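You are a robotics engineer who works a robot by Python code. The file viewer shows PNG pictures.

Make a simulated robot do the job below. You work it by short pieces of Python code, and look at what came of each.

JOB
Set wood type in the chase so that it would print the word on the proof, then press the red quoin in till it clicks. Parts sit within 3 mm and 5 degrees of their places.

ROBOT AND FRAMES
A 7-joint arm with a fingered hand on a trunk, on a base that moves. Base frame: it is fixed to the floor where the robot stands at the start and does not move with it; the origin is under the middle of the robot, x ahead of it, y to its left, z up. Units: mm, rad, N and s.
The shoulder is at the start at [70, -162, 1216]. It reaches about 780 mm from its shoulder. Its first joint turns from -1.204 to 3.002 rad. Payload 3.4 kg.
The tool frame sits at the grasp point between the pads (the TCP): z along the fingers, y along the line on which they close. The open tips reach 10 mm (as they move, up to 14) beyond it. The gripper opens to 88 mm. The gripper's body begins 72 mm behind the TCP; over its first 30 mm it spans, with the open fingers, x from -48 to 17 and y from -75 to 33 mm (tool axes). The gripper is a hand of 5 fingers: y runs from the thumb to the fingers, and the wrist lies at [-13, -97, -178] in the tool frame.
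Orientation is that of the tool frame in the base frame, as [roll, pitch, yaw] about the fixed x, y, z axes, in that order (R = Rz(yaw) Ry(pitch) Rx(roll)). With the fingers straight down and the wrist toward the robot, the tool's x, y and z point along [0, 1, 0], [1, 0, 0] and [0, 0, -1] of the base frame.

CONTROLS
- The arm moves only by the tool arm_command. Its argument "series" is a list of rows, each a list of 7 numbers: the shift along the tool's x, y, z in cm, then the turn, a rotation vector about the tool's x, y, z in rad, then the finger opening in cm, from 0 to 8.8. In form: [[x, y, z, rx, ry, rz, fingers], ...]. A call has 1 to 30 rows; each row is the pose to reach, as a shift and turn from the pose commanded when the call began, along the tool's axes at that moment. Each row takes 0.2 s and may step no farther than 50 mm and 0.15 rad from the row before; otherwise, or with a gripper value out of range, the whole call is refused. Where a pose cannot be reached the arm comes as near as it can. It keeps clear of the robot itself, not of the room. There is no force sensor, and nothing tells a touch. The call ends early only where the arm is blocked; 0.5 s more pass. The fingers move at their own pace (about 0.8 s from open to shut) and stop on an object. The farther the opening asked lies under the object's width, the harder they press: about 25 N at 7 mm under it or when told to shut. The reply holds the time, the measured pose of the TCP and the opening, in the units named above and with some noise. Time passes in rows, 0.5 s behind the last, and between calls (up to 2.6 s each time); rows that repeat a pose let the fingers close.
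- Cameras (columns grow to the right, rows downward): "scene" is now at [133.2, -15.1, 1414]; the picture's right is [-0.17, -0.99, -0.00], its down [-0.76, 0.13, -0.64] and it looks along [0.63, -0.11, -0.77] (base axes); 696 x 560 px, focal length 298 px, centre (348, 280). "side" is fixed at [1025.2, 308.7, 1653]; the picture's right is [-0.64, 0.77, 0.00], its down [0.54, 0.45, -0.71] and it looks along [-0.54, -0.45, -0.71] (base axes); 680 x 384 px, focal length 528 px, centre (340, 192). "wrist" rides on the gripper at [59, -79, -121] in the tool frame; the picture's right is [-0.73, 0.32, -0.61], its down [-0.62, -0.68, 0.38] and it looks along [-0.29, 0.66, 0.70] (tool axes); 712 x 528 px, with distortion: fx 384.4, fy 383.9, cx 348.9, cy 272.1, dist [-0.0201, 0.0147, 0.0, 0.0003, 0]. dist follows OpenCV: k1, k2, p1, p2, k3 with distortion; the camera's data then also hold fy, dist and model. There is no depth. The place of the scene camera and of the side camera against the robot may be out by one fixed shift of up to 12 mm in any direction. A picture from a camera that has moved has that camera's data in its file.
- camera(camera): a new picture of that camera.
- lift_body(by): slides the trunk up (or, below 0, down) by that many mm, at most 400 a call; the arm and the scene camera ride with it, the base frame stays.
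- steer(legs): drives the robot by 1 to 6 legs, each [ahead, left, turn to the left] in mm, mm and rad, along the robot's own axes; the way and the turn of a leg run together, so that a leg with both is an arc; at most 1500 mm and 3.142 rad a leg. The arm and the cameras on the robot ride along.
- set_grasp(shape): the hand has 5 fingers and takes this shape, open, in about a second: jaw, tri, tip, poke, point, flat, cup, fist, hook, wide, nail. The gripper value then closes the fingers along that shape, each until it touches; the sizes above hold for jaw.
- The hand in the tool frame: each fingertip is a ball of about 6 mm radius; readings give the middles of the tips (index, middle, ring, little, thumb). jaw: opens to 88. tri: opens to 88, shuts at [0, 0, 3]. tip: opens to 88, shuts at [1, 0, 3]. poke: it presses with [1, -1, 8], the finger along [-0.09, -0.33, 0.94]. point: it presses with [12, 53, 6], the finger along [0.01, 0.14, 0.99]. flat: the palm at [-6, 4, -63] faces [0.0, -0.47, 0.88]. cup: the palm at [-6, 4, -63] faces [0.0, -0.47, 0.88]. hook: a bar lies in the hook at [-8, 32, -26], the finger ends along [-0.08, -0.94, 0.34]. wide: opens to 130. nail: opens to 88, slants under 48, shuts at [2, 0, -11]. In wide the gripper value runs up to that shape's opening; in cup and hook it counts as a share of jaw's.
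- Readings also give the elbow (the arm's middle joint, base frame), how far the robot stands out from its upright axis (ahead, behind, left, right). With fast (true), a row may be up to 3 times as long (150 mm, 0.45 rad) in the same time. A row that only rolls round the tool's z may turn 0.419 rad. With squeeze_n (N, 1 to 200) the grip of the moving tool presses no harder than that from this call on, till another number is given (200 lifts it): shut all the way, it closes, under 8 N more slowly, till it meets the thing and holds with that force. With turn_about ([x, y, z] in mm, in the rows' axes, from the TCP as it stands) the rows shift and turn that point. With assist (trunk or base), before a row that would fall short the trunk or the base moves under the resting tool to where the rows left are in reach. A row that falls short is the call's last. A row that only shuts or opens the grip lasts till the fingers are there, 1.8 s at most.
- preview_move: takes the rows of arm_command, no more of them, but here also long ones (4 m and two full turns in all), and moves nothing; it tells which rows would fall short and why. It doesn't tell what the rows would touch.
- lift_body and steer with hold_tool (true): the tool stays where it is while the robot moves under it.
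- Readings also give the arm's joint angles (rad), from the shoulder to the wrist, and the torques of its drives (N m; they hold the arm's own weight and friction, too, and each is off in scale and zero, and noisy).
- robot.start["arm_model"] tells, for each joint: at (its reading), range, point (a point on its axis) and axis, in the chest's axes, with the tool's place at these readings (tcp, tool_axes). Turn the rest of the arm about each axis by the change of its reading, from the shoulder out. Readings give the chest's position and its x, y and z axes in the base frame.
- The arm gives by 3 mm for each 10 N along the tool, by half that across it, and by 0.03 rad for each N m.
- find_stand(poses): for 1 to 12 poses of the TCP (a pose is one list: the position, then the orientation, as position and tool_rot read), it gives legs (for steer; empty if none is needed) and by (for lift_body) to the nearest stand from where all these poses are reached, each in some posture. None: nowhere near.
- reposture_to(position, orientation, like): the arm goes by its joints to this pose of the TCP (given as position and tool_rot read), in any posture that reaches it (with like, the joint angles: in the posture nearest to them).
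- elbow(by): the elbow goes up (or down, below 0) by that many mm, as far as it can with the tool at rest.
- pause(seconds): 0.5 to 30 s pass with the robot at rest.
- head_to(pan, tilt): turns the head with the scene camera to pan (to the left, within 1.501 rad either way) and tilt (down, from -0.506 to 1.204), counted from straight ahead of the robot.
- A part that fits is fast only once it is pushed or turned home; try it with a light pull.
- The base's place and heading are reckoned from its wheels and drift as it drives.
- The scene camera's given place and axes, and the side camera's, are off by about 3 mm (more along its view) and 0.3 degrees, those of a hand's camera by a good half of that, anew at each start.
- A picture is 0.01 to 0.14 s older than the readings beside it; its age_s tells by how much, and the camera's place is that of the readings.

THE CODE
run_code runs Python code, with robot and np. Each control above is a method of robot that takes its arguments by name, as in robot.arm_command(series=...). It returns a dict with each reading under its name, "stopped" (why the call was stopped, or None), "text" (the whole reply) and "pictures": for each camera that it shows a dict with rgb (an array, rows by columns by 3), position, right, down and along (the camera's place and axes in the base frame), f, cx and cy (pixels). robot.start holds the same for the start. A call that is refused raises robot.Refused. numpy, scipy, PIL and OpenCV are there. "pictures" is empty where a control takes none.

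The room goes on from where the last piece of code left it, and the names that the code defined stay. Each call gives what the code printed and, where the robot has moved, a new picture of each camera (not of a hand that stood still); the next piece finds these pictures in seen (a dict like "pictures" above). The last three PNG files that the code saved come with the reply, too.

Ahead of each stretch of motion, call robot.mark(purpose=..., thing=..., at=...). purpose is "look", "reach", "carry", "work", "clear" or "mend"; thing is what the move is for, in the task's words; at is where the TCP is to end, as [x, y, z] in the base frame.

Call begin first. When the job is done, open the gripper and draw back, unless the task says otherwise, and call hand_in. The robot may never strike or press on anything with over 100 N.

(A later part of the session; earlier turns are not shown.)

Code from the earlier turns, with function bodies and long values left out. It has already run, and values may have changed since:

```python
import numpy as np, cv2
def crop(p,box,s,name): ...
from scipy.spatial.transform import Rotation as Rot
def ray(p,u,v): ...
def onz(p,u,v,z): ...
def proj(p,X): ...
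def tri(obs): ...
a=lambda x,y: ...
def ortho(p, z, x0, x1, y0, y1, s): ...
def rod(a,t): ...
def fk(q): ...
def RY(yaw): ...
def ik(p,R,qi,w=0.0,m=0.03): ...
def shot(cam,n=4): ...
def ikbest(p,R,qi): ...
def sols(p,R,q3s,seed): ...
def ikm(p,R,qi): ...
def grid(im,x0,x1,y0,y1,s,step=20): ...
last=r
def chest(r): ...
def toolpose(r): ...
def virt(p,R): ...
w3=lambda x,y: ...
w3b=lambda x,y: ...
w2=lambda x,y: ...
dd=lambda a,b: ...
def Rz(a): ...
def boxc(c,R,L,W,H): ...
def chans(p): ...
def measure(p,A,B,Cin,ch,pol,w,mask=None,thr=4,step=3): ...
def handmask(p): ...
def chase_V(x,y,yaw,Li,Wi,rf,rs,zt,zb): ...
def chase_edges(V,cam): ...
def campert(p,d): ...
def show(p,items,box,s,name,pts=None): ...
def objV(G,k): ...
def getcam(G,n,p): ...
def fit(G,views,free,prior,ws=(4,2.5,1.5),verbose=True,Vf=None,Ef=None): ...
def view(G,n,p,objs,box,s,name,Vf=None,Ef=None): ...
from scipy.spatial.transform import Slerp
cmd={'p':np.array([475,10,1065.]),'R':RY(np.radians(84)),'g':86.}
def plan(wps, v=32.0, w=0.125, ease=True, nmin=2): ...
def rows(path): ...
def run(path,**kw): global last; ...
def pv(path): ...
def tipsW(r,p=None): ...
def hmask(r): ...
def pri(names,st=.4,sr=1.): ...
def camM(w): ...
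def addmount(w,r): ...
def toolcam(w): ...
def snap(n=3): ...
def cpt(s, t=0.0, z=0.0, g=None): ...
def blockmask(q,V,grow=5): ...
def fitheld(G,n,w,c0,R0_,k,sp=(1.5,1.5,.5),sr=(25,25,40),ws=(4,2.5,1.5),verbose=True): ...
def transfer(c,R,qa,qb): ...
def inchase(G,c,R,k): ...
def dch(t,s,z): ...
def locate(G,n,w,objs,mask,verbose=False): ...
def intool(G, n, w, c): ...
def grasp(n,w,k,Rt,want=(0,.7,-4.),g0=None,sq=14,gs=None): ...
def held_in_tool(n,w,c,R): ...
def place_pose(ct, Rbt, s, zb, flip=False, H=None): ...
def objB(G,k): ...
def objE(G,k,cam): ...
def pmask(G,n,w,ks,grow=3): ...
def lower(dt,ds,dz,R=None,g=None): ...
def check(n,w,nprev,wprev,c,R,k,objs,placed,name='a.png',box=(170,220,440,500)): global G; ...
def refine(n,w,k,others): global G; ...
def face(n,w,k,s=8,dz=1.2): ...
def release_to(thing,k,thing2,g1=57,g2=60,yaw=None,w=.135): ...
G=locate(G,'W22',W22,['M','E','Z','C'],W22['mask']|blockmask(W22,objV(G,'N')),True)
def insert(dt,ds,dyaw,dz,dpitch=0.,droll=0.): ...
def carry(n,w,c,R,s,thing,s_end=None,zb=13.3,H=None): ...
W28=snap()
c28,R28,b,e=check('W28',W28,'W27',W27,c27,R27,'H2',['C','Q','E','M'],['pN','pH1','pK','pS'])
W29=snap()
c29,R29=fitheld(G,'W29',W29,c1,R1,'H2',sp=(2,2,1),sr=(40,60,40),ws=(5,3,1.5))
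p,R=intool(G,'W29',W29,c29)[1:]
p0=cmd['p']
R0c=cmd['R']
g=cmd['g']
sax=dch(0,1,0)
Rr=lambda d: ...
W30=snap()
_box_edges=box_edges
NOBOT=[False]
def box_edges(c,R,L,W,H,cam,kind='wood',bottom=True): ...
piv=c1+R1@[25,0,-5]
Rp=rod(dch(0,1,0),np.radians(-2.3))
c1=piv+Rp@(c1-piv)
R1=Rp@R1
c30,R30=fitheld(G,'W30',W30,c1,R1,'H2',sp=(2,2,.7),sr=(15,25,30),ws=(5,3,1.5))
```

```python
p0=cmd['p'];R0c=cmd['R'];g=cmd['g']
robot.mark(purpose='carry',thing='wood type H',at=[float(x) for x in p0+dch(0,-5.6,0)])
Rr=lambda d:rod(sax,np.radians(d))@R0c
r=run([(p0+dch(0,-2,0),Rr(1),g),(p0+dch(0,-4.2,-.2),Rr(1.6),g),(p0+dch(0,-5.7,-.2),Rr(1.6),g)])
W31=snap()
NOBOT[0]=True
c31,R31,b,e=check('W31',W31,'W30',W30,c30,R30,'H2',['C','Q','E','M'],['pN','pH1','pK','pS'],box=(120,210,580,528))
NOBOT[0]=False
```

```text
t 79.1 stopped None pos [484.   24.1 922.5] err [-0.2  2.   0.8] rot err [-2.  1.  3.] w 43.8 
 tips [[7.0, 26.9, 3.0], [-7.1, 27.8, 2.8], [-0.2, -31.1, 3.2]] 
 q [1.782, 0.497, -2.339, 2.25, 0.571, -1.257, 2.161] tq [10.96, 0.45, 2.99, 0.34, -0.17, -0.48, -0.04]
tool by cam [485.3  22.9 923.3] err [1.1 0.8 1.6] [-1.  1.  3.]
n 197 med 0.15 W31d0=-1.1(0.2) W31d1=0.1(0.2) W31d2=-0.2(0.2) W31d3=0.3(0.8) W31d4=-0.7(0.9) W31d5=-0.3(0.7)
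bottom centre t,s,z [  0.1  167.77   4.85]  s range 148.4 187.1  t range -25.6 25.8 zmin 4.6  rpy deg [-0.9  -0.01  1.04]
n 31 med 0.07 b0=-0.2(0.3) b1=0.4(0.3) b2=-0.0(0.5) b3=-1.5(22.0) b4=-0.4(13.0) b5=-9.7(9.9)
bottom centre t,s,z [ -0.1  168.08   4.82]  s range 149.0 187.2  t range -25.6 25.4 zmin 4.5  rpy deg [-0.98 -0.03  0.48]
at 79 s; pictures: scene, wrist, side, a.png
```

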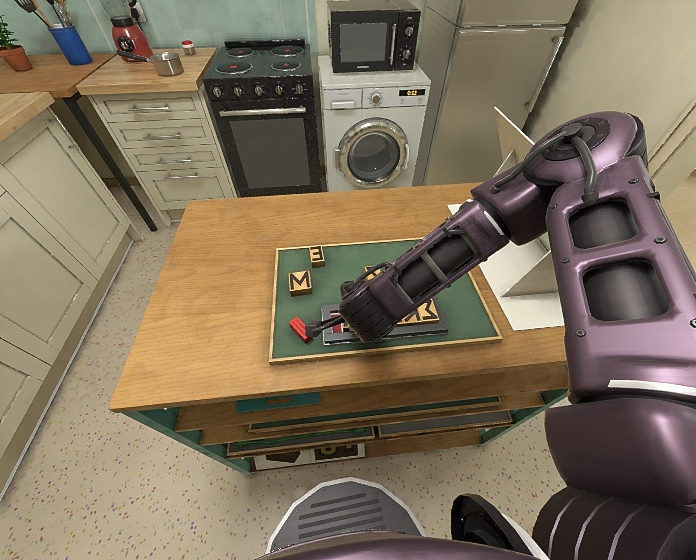

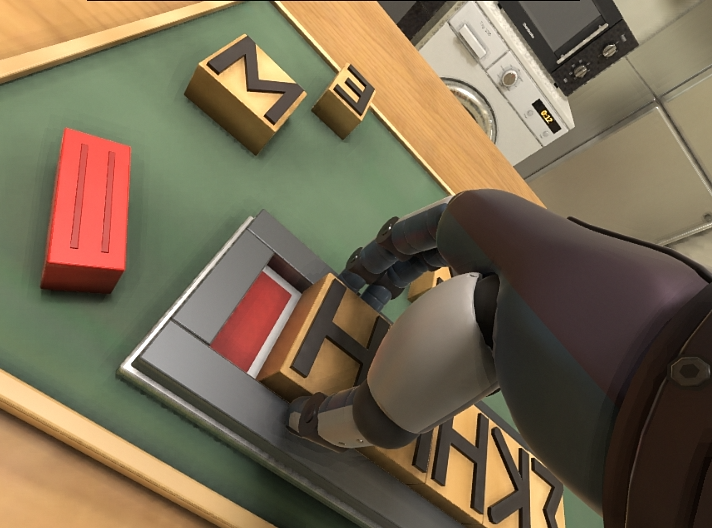

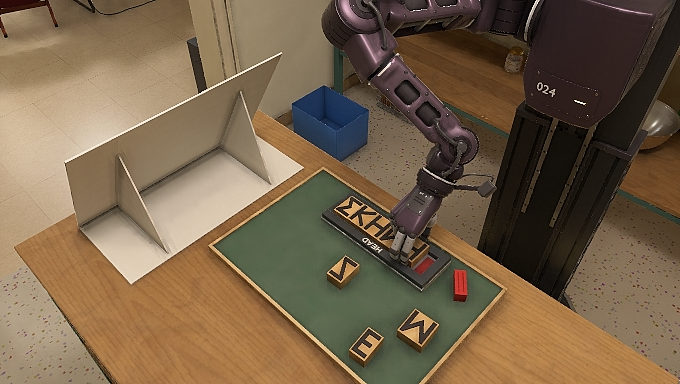

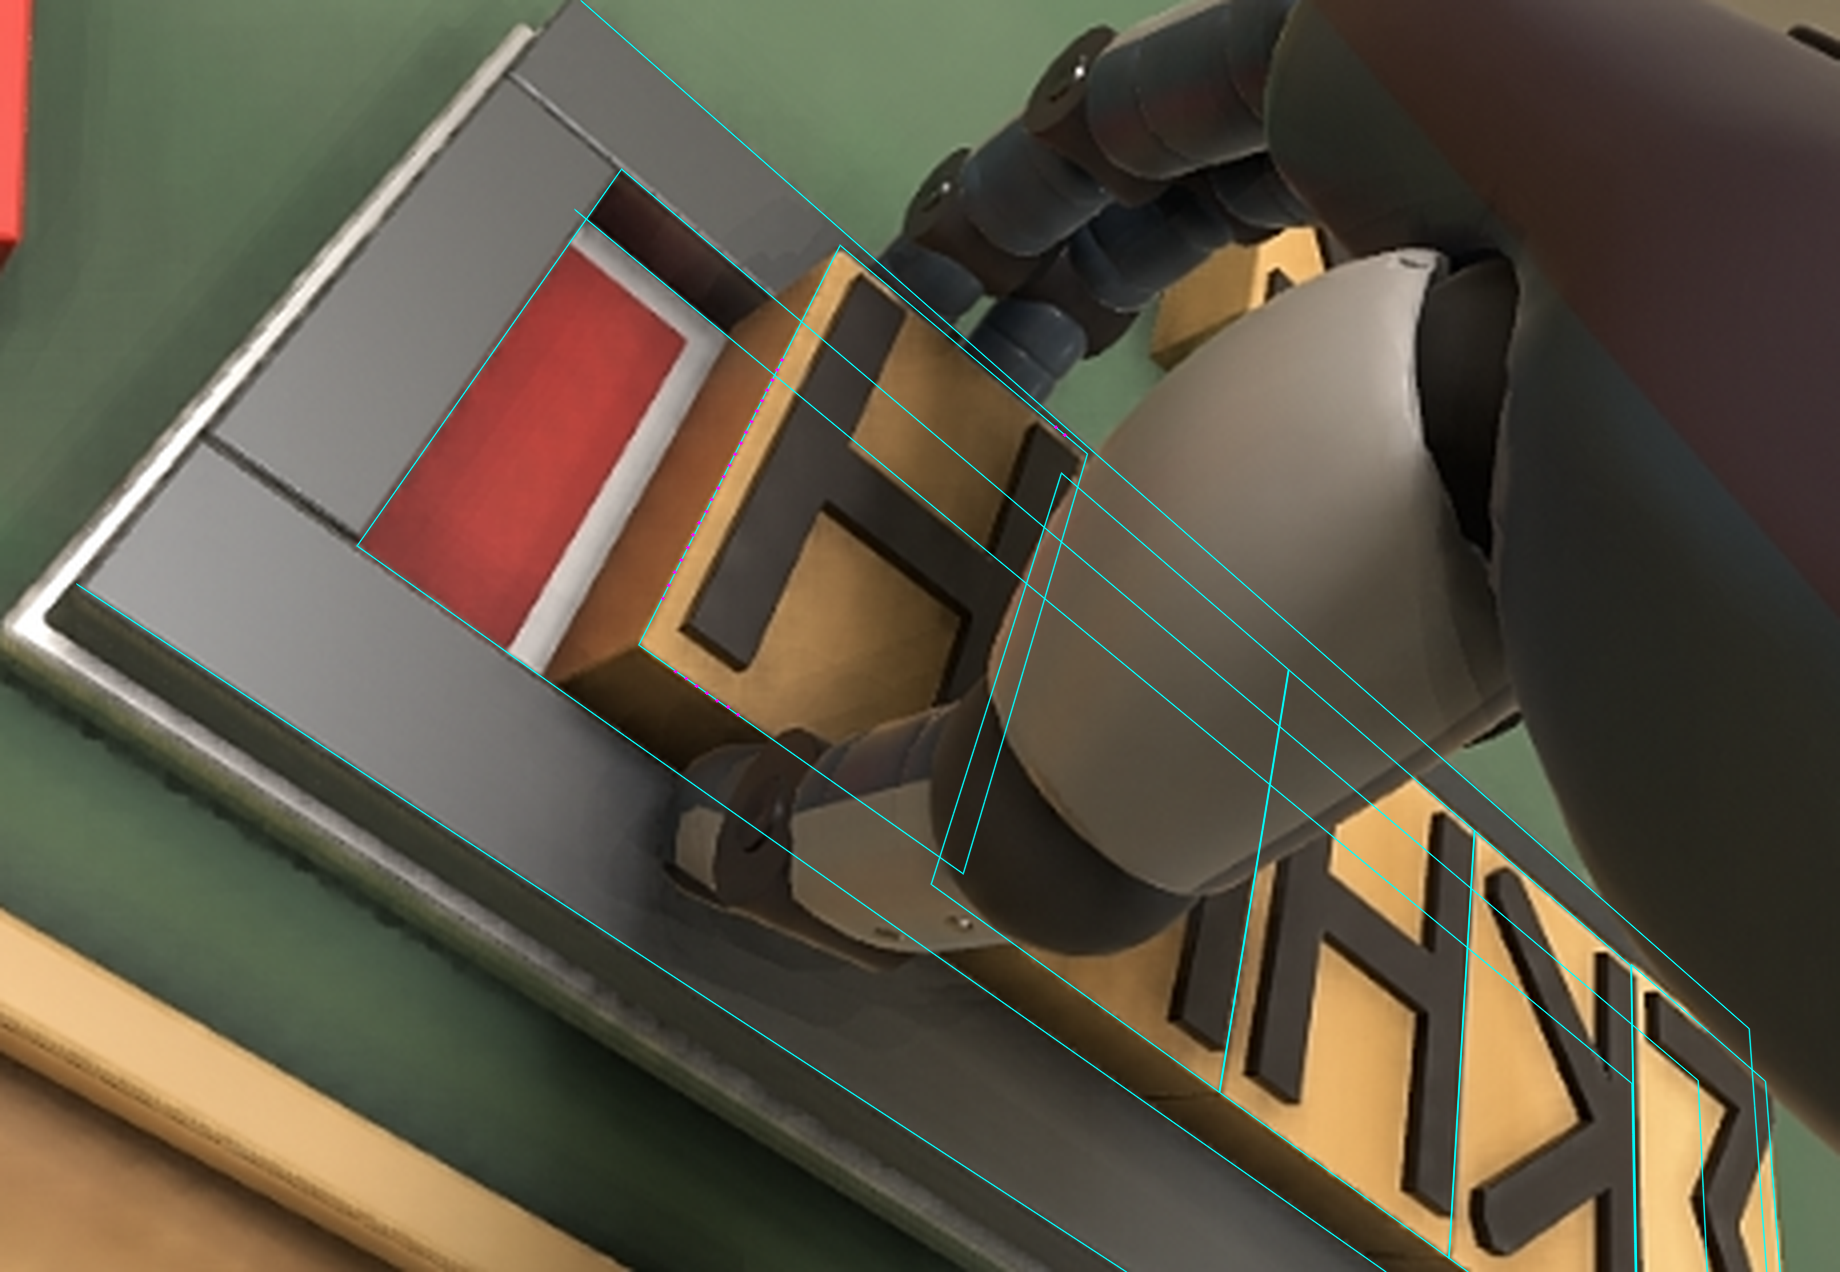

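```python
release_to('wood type H','Q','red quoin')
W32=snap()
refine('W32',W32,'Q',['C'])
view(G,'W32',W32,['Q','C'],(150,220,560,528),3,'a.png')
S32=shot('scene');D32=shot('side');crop(D32,(310,180,480,310),7,'b.png')
```

```text
t 80.5 stopped None pos [483.9  21.1 922.6] err [-0.3 -1.   0.9] rot err [ 1.  2. -0.] w 60.1 
 tips [[7.3, 35.6, 3.8], [-7.0, 35.1, 2.7], [-0.1, -37.0, 3.6]] 
 q [1.782, 0.501, -2.34, 2.251, 0.571, -1.255, 2.159] tq [10.79, -0.21, 3.64, 0.08, -0.32, -0.25, -0.02]
9 every row is in reach
t 82.8 stopped None pos [483.  123.7 942. ] err [-0.   0.1 -1.5] rot err [5. 3. 2.] w 57.1 
 tips [[7.4, 36.1, 3.2], [-8.2, 34.7, 2.4], [0.7, -35.9, 2.7]] 
 q [1.778, 0.408, -2.21, 2.117, 0.644, -0.846, 1.604] tq [11.73, -0.24, 4.79, -0.43, -0.47, -0.05, 0.03]
[405.6, -159.1, 1263.3]
tool by cam [482.6 123.3 943. ] err [-0.4 -0.3 -0.5] [5. 3. 2.]
n 140 med 0.2 W32d0=0.2(0.3) W32d1=-0.7(0.3) W32d2=0.1(0.4) W32d3=0.5(1.1) W32d4=0.3(1.1) W32d5=-0.2(1.1) Qx=483.0(0.2) Qy=123.7(0.2) Qa=32.7(0.3)
in tool (array([-0.283, -0.167, 28.858]), array([483.068, 123.913, 943.342]))
at 83 s; pictures: scene, wrist, side, a.png, b.png
```

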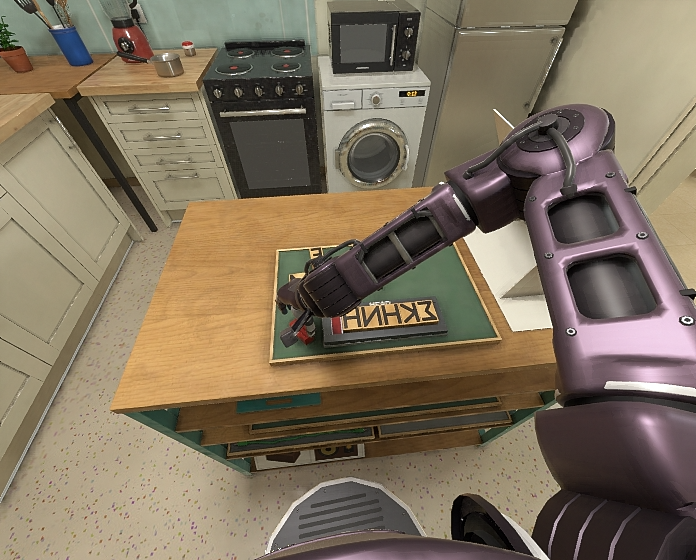

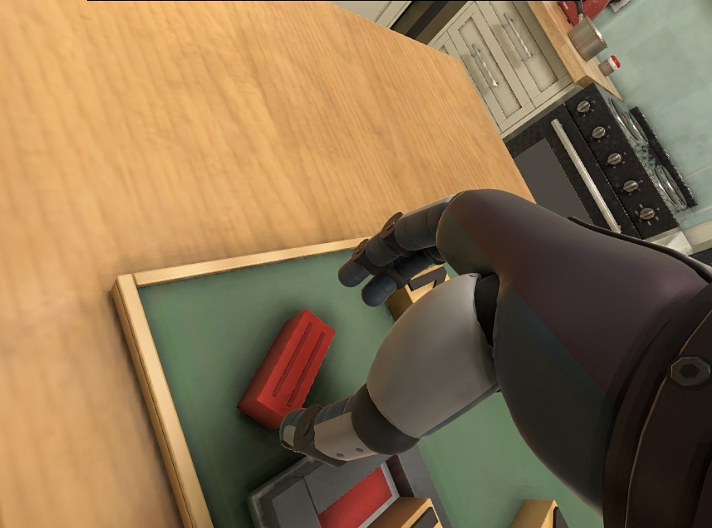

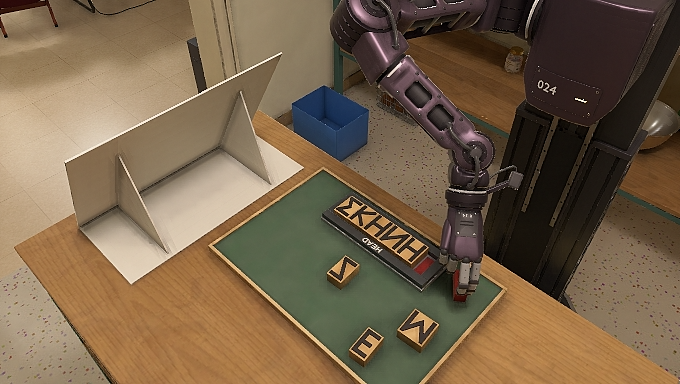

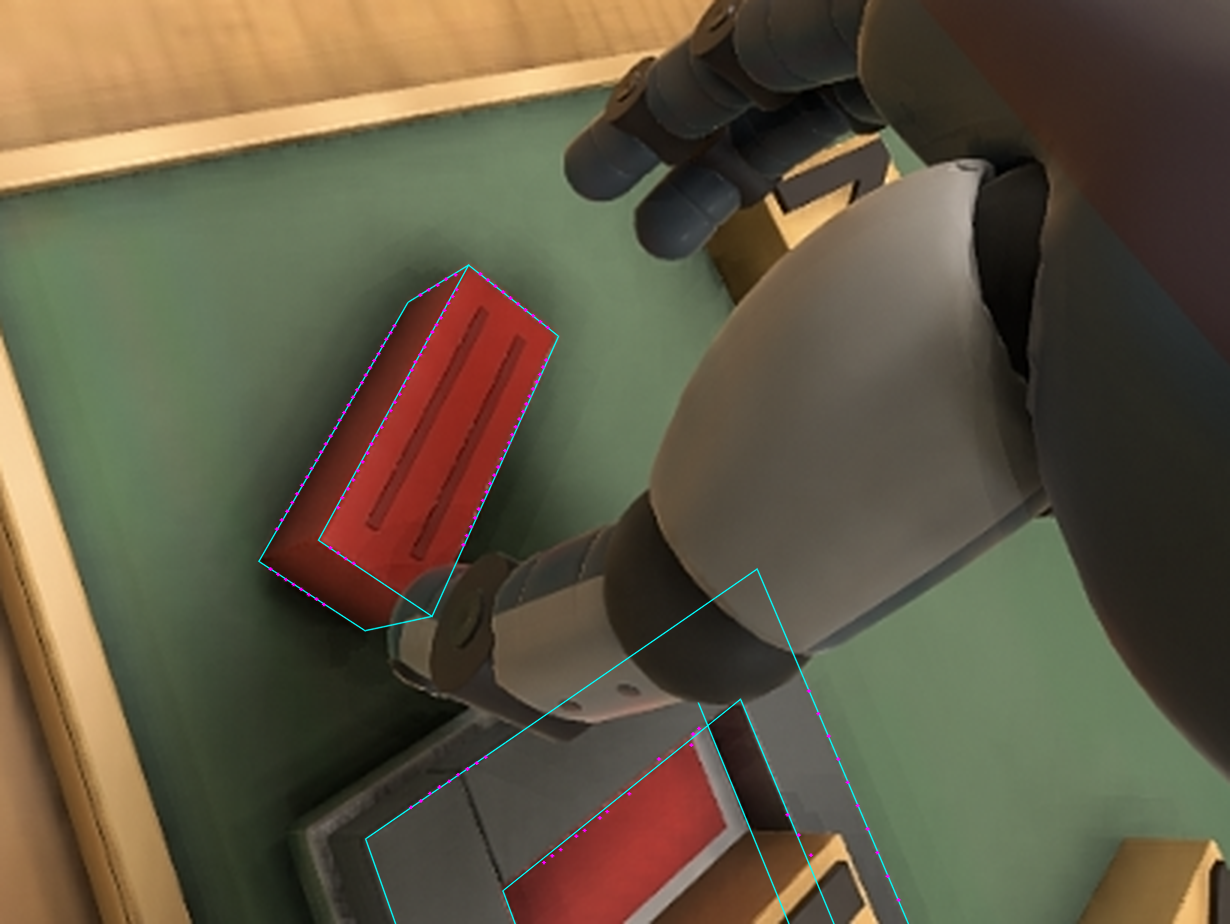

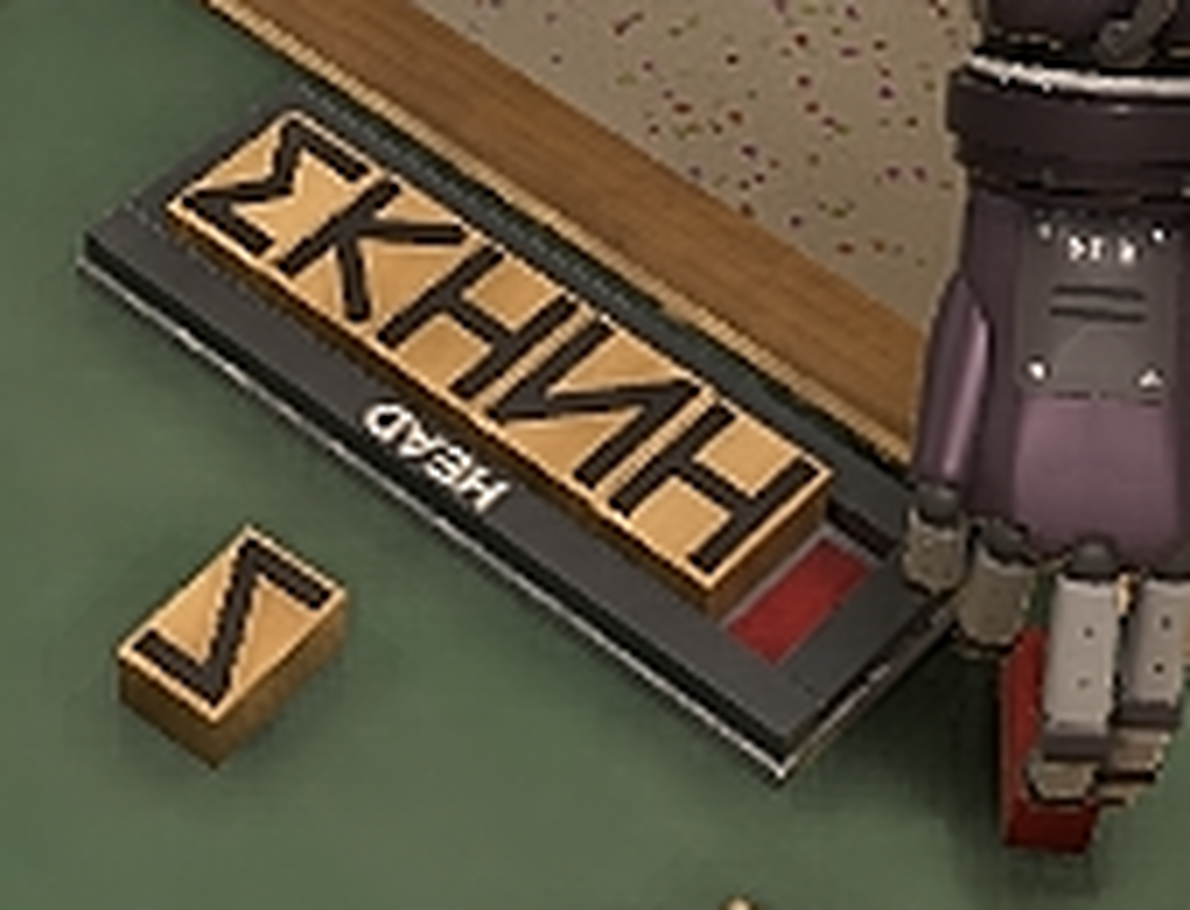

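```python
RQ=RY(np.pi/2+G['Qa'])
grasp('W32',W32,'Q',RQ,want=(0,.5,-2.8),sq=12)
W33=snap()
G.update(pH2s=168.,pH2t=0.,pH2a=0.)
G=locate(G,'W33',W33,['C','Z','pH2'],W33['mask'],True)
c33,R33=fitheld(G,'W33',W33,*objB(G,'Q')[:2],'Q');print(intool(G,'W33',W33,c33)[0])
fitheld.draw((200,220,440,470),4,'a.png',())
```

```text
grasp at [482.53  123.178 911.841]
t 85.3 stopped None pos [482.1 122.4 912. ] err [-0.4 -0.8  0.2] rot err [-1.  2. -2.] w 45.4 
 tips [[6.8, 29.7, 4.1], [-8.1, 29.0, 2.6], [0.1, -28.9, 2.1]] 
 q [1.684, 0.398, -2.215, 2.072, 0.564, -0.866, 1.62] tq [12.18, 0.21, 4.59, -0.1, -0.37, 0.03, -0.01]
tool by cam [484.5 123.2 912.8] err [2. 0. 1.] [-2.  4. -1.]
n 78 med 0.51 W33d0=-0.9(0.2) W33d1=0.5(0.3) W33d2=-0.4(0.4) W33d3=-0.9(1.1) W33d4=0.3(1.0) W33d5=0.6(1.2)
n 73 med 0.29 b0=0.4(1.3) b1=-0.6(0.8) b2=-0.4(0.5) b3=7.9(14.7) b4=9.4(20.2) b5=-5.1(12.2)
[ 0.17   0.006 -1.803]
at 85 s; pictures: scene, wrist, side, a.png
```

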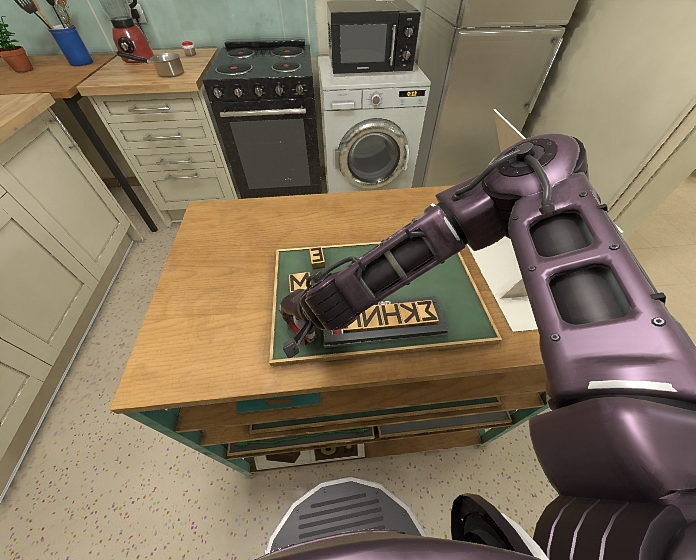

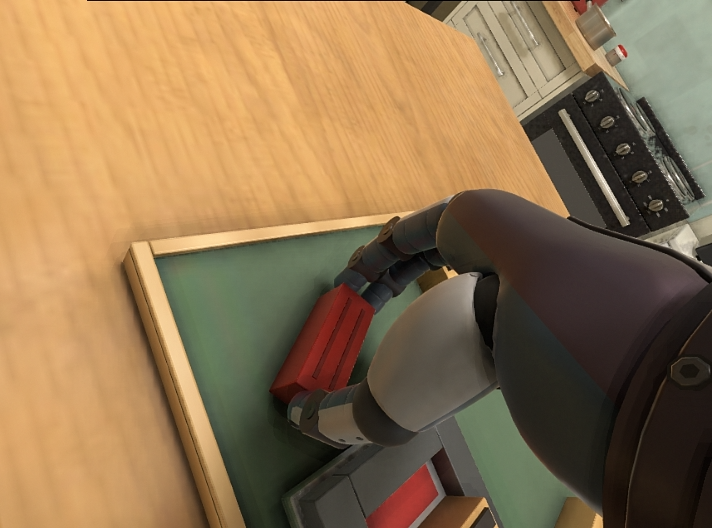

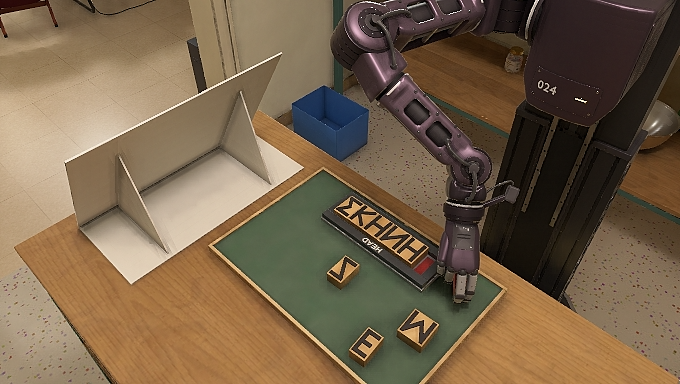

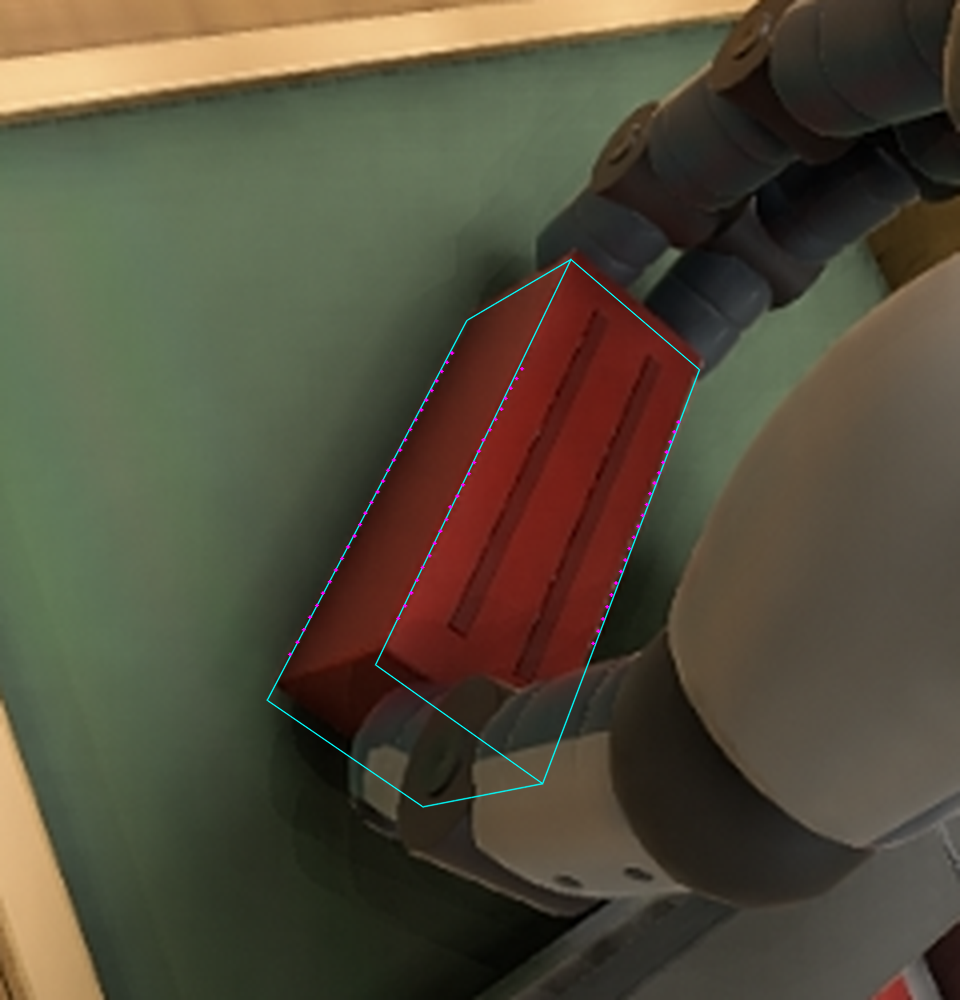

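```python
TM=np.zeros((528,712),'u1')
cv2.fillPoly(TM,[np.array([[284,412],[293,393],[308,387],[325,386],[332,389],[349,383],[364,376],[368,355],[395,315],[440,275],[712,260],[712,528],[600,528],[500,400],[425,440],[392,452],[345,452],[300,438],[286,428]])],1)
W33['mask0']=W33['mask'];W33['mask']=TM
for i in range(6): G['W33d%d'%i]=0.
pr=pri(['W33'],.7,1.2)
G=fit(G,[('W33',W33,['C'],W33['mask0']|pmask(G,'W33',W33,['pH2'],6)),('W33',W33,['Z'],W33['mask0'])],list(pr),pr,ws=(5,3,1.5))
view(G,'W33',W33,['C','Z','pH2'],(260,380,620,528),4,'b.png')
c33,R33=fitheld(G,'W33',W33,*objB(G,'Q')[:2],'Q',ws=(6,3,1.5));print(intool(G,'W33',W33,c33)[0])
fitheld.draw((200,220,440,470),4,'a.png',())
```

```text
n 51 med 0.26 W33d0=-0.8(0.2) W33d1=0.6(0.3) W33d2=-0.4(0.5) W33d3=-0.6(1.1) W33d4=-0.1(1.0) W33d5=0.4(1.2)
n 111 med 0.19 b0=1.6(0.2) b1=0.1(0.1) b2=-0.1(0.3) b3=2.1(7.2) b4=13.9(5.6) b5=-11.1(4.8)
[ 0.223  1.538 -2.018]
at 85 s; pictures: b.png, a.png
```

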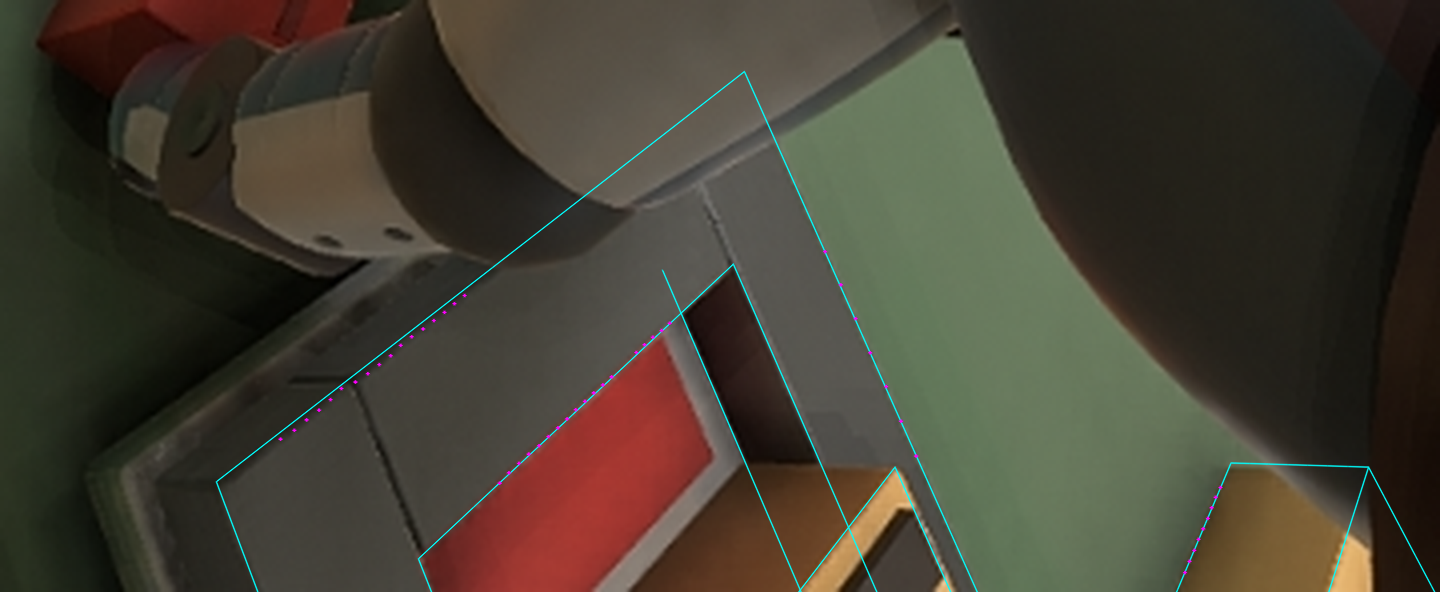

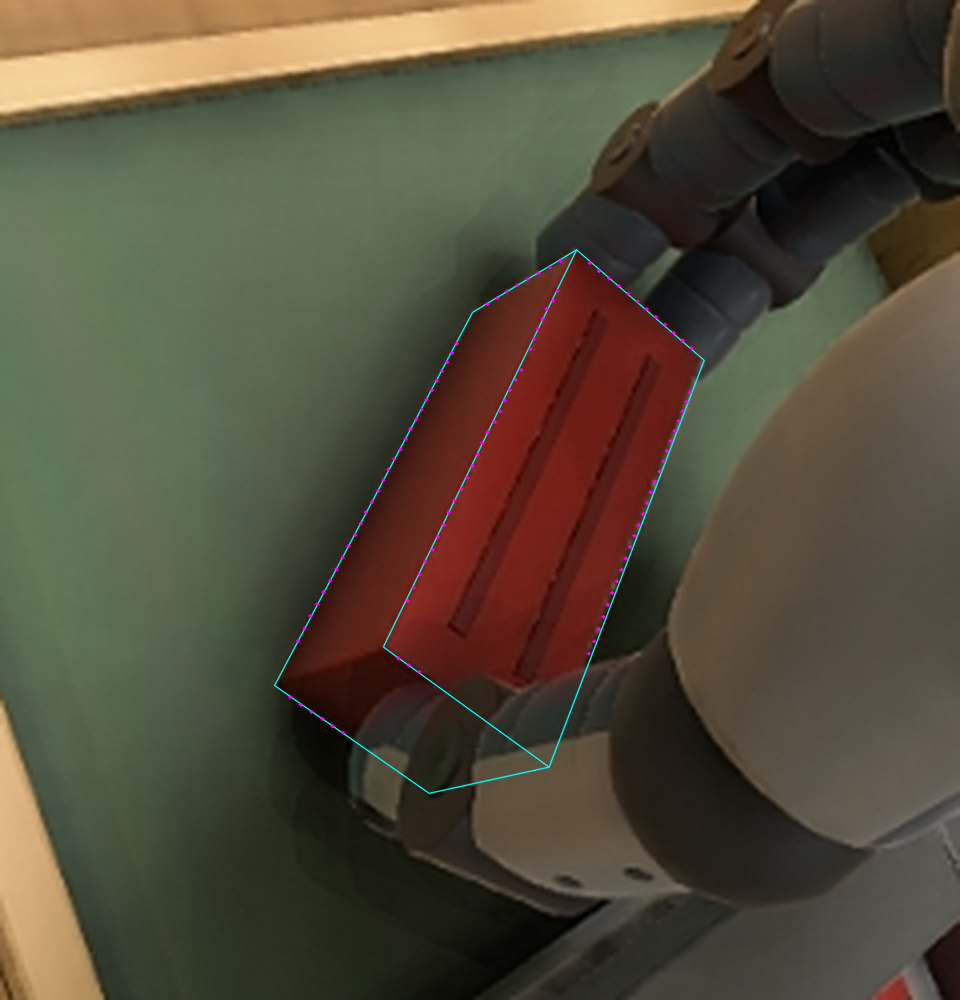

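```python
ct,Rbt=held_in_tool('W33',W33,c33,R33)
Rq=rod(sax,np.radians(4))@Rz(G['cyaw']);Rt=Rq@Rbt.T
bot=ct-Rbt[:,2]*G['QH'];tg=cpt(200.3,-1.6,G['czb']+14.8)-Rt@bot
p0=cmd['p'];g=cmd['g'];R0_=cmd['R'];sl=Slerp([0,1],Rot.from_matrix(np.array([R0_,Rt])))
print(tg,np.degrees(Rot.from_matrix(Rt).as_euler('xyz')))
m=(p0+tg)/2;m[2]=948
path=plan([(p0+[0,0,22],sl(.08).as_matrix(),g,13),(m,sl(.6).as_matrix(),g,22),(tg+dch(0,3,9),Rt,g,16),(tg,Rt,g,8)])
print(len(path));pv(path)
robot.mark(purpose='carry',thing='red quoin',at=[float(x) for x in tg+dch(1.6,-2.4,-12)])
r=run(path)
W34=snap();W34['mask0']=W34['mask']
def checkQ(n,w,nprev,wprev,c,R,box=(170,220,480,500),sr=(25,25,40)):
    global G
    c1,R1=transfer(c,R,getcam(G,nprev,wprev),getcam(G,n,w))
    hm=hmask(w['r'])|blockmask(getcam(G,n,w),boxc(c1,R1,50,20,20))
    pl=['pH2','pN','pH1','pK','pS'];pr=pri([n],.7,1.2)
    G=fit(G,[(n,w,['C','E','M'],hm|pmask(G,n,w,pl,6))],list(pr),pr,ws=(5,3,1.5))
    c1,R1=transfer(c,R,getcam(G,nprev,wprev),getcam(G,n,w));inchase(G,c1,R1,'Q')
    w['mask']=TM
    c1,R1=fitheld(G,n,w,c1,R1,'Q',sr=sr);inchase(G,c1,R1,'Q')
    print(((boxc(c1,R1,G['QL'],G['Qw'],G['QH'])-cpt(0,0,G['czb']))@Rz(G['cyaw'])).round(1)[4:])
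    fitheld.draw(box,4,'a.png',['C','pH2']);crop(w,box,4,'b.png');return c1,R1
c34,R34=checkQ('W34',W34,'W33',W33,c33,R33)
```

```text
[484.793  55.435 935.179] [-176.322    0.475   86.599]
10
every row is in reach
fingertips at the last pose, as now bent (base frame): [[515.0, 61.0, 929.0], [513.0, 46.0, 930.0], [481.0, 35.0, 986.0], [480.0, 26.0, 991.0], [456.0, 57.0, 935.0]]
t 87.6 stopped None pos [484.6  55.6 934.9] err [-0.2  0.2 -0.3] rot err [1. 4. 1.] w 45.4 
 tips [[6.8, 29.7, 4.1], [-7.1, 29.3, 3.4], [0.1, -28.9, 2.1]] 
 q [1.733, 0.475, -2.162, 2.166, 0.791, -1.25, 1.995] tq [11.64, 0.42, 4.38, -0.4, -0.51, -0.06, 0.01]
tool by cam [486.   56.4 935.7] err [1.2 1.  0.6] [0. 5. 2.]
n 259 med 0.12 W34d0=0.3(0.2) W34d1=0.6(0.2) W34d2=-0.4(0.2) W34d3=0.1(1.0) W34d4=0.4(0.9) W34d5=0.0(0.7)
bottom centre t,s,z [ -1.03 200.91  15.65]  s range 190.9 211.0  t range -26.2 24.2 zmin 13.8  rpy deg [-0.03  4.25  0.13]
n 113 med 0.17 b0=-0.1(0.1) b1=0.1(0.2) b2=-0.1(0.3) b3=-4.9(7.1) b4=-1.8(5.3) b5=-2.7(4.8)
bottom centre t,s,z [ -1.09 200.94  15.53]  s range 190.9 211.0  t range -26.3 24.1 zmin 13.7  rpy deg [-0.3   4.13 -0.04]
[[ 24.1 210.9  13.7]
 [ 24.1 190.9  13.8]
 [-26.3 191.   17.4]
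 [-26.3 211.   17.3]]
at 88 s; pictures: scene, wrist, side, a.png, b.png
```

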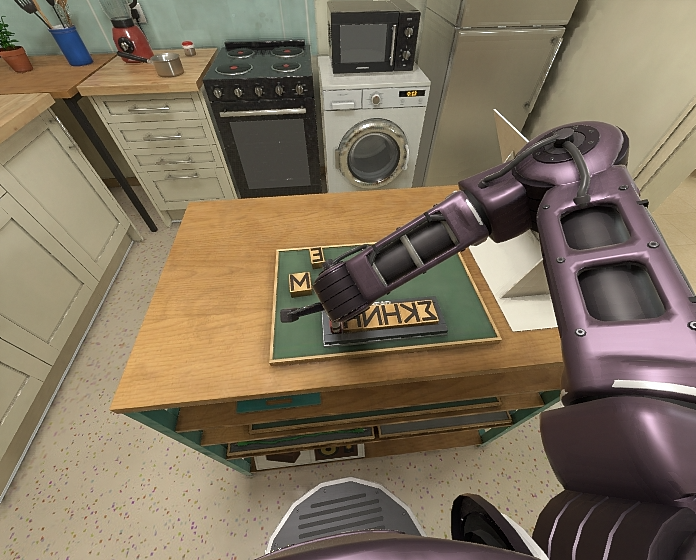

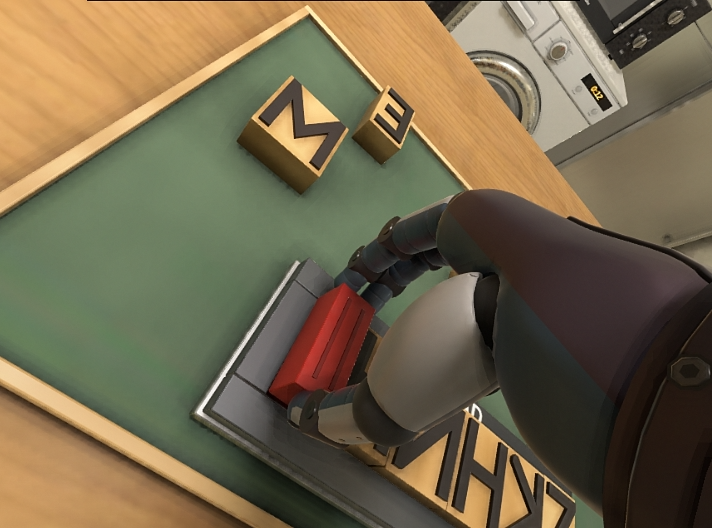

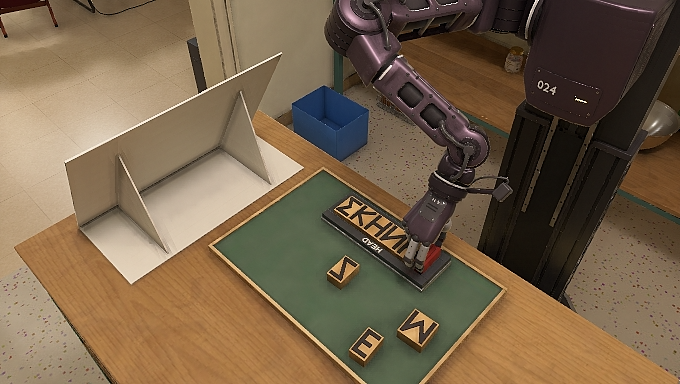

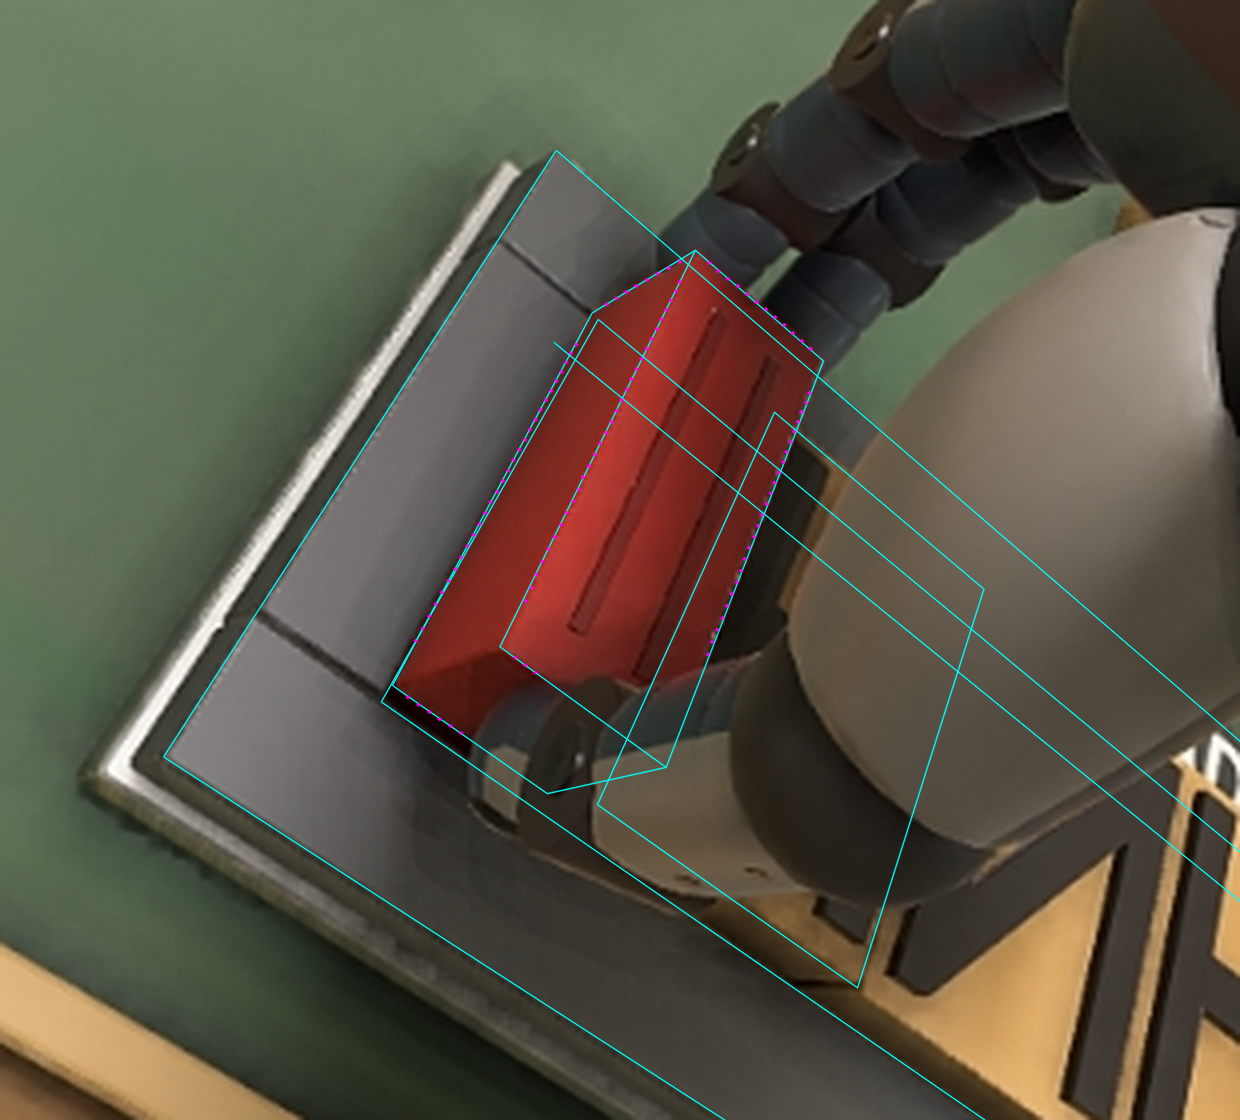

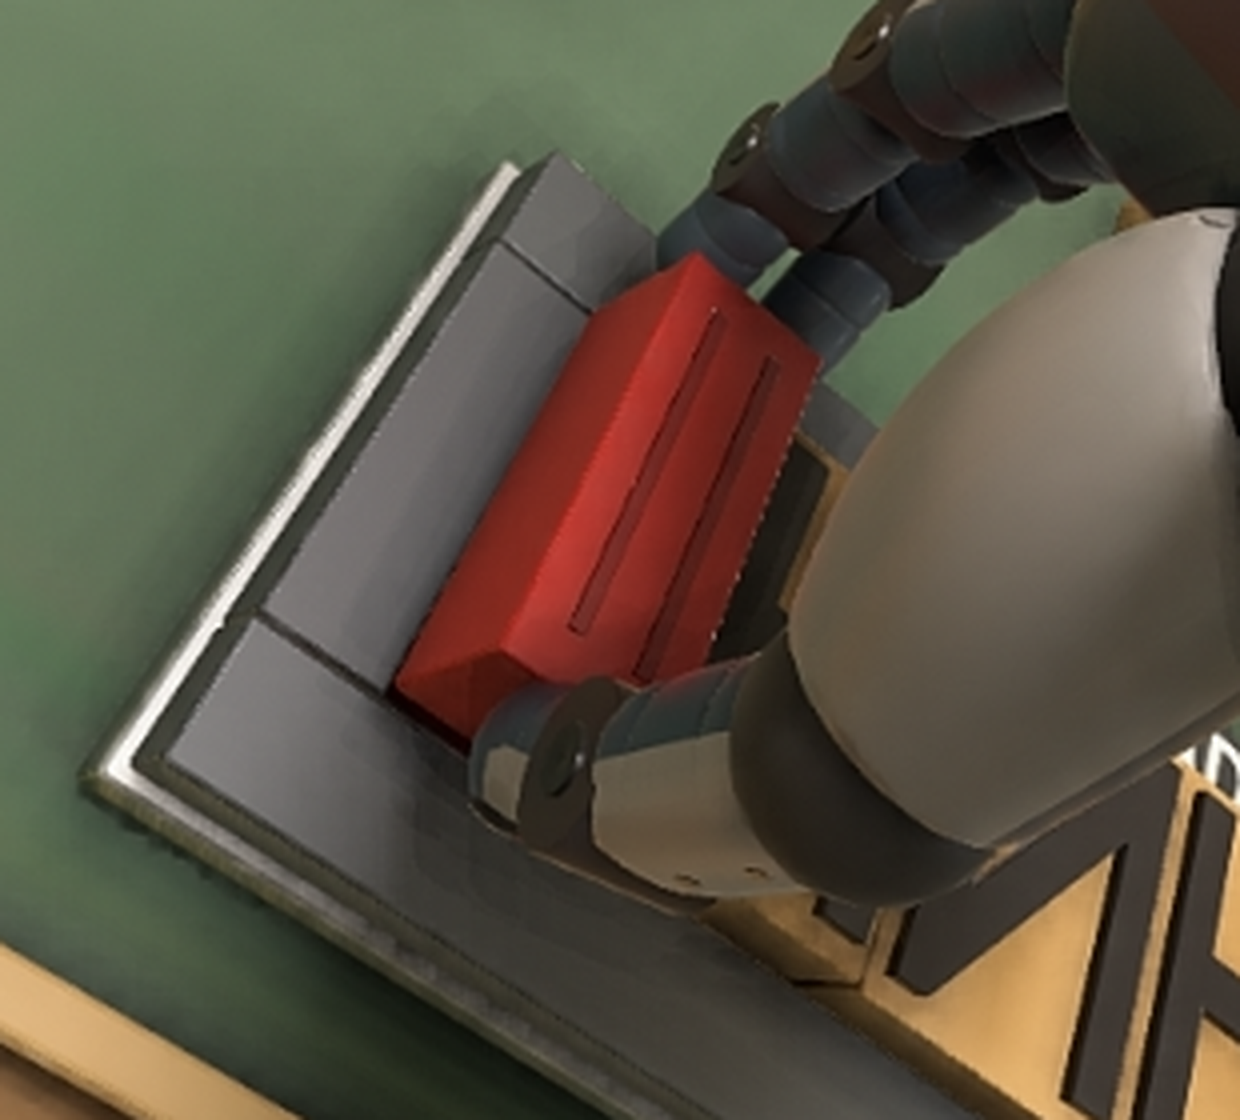

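```python
p0=cmd['p'];R0c=cmd['R'];g=cmd['g'];Rr=lambda d:rod(sax,np.radians(d))@R0c
seq=[(0,-2.2,-.5,0),(0,-3.9,-1.5,0),(0,-3.9,-3.8,0),(.3,-3.9,-5.8,0),(1.9,-3.9,-5.9,0),(1.9,-3.8,-7.6,0),(1.0,-3.6,-9,-2),(.1,-3.4,-10.5,-4)]
r=run([(p0+dch(t,s,z),Rr(d),g) for t,s,z,d in seq])
W35=snap()
NOBOT[0]=True
c35,R35=checkQ('W35',W35,'W34',W34,c34,R34)
NOBOT[0]=False
```

```text
t 89.7 stopped None pos [483.8  52.6 925. ] err [-0.9  0.6  0.3] rot err [ 4.  3. -1.] w 44.8 
 tips [[7.7, 28.6, 3.1], [-7.1, 29.3, 3.4], [0.1, -28.7, 3.4]] 
 q [1.693, 0.466, -2.201, 2.19, 0.651, -1.299, 2.079] tq [11.84, -0.47, 4.54, 0.35, -0.36, -0.29, 0.02]
tool by cam [485.6  52.1 924.5] err [ 0.9  0.  -0.2] [5. 2. 2.]
n 167 med 0.14 W35d0=-0.4(0.2) W35d1=-0.5(0.2) W35d2=-0.5(0.2) W35d3=0.3(1.0) W35d4=0.2(1.0) W35d5=-0.2(0.7)
bottom centre t,s,z [  0.55 197.88   4.39]  s range 187.9 207.9  t range -24.7 25.8 zmin 4.4  rpy deg [-0.02 -0.02 -0.06]
n 68 med 0.14 b0=-0.1(0.3) b1=-0.3(0.3) b2=-0.1(0.5) b3=16.1(13.9) b4=-9.1(7.5) b5=28.5(7.3)
bottom centre t,s,z [  0.61 197.96   4.26]  s range 187.3 208.6  t range -24.9 26.1 zmin 3.9  rpy deg [ 0.93 -0.49  1.57]
[[ 25.6 208.6   4.6]
 [ 26.1 188.7   4.3]
 [-24.4 187.3   3.9]
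 [-24.9 207.3   4.2]]
at 90 s; pictures: scene, wrist, side, a.png, b.png
```

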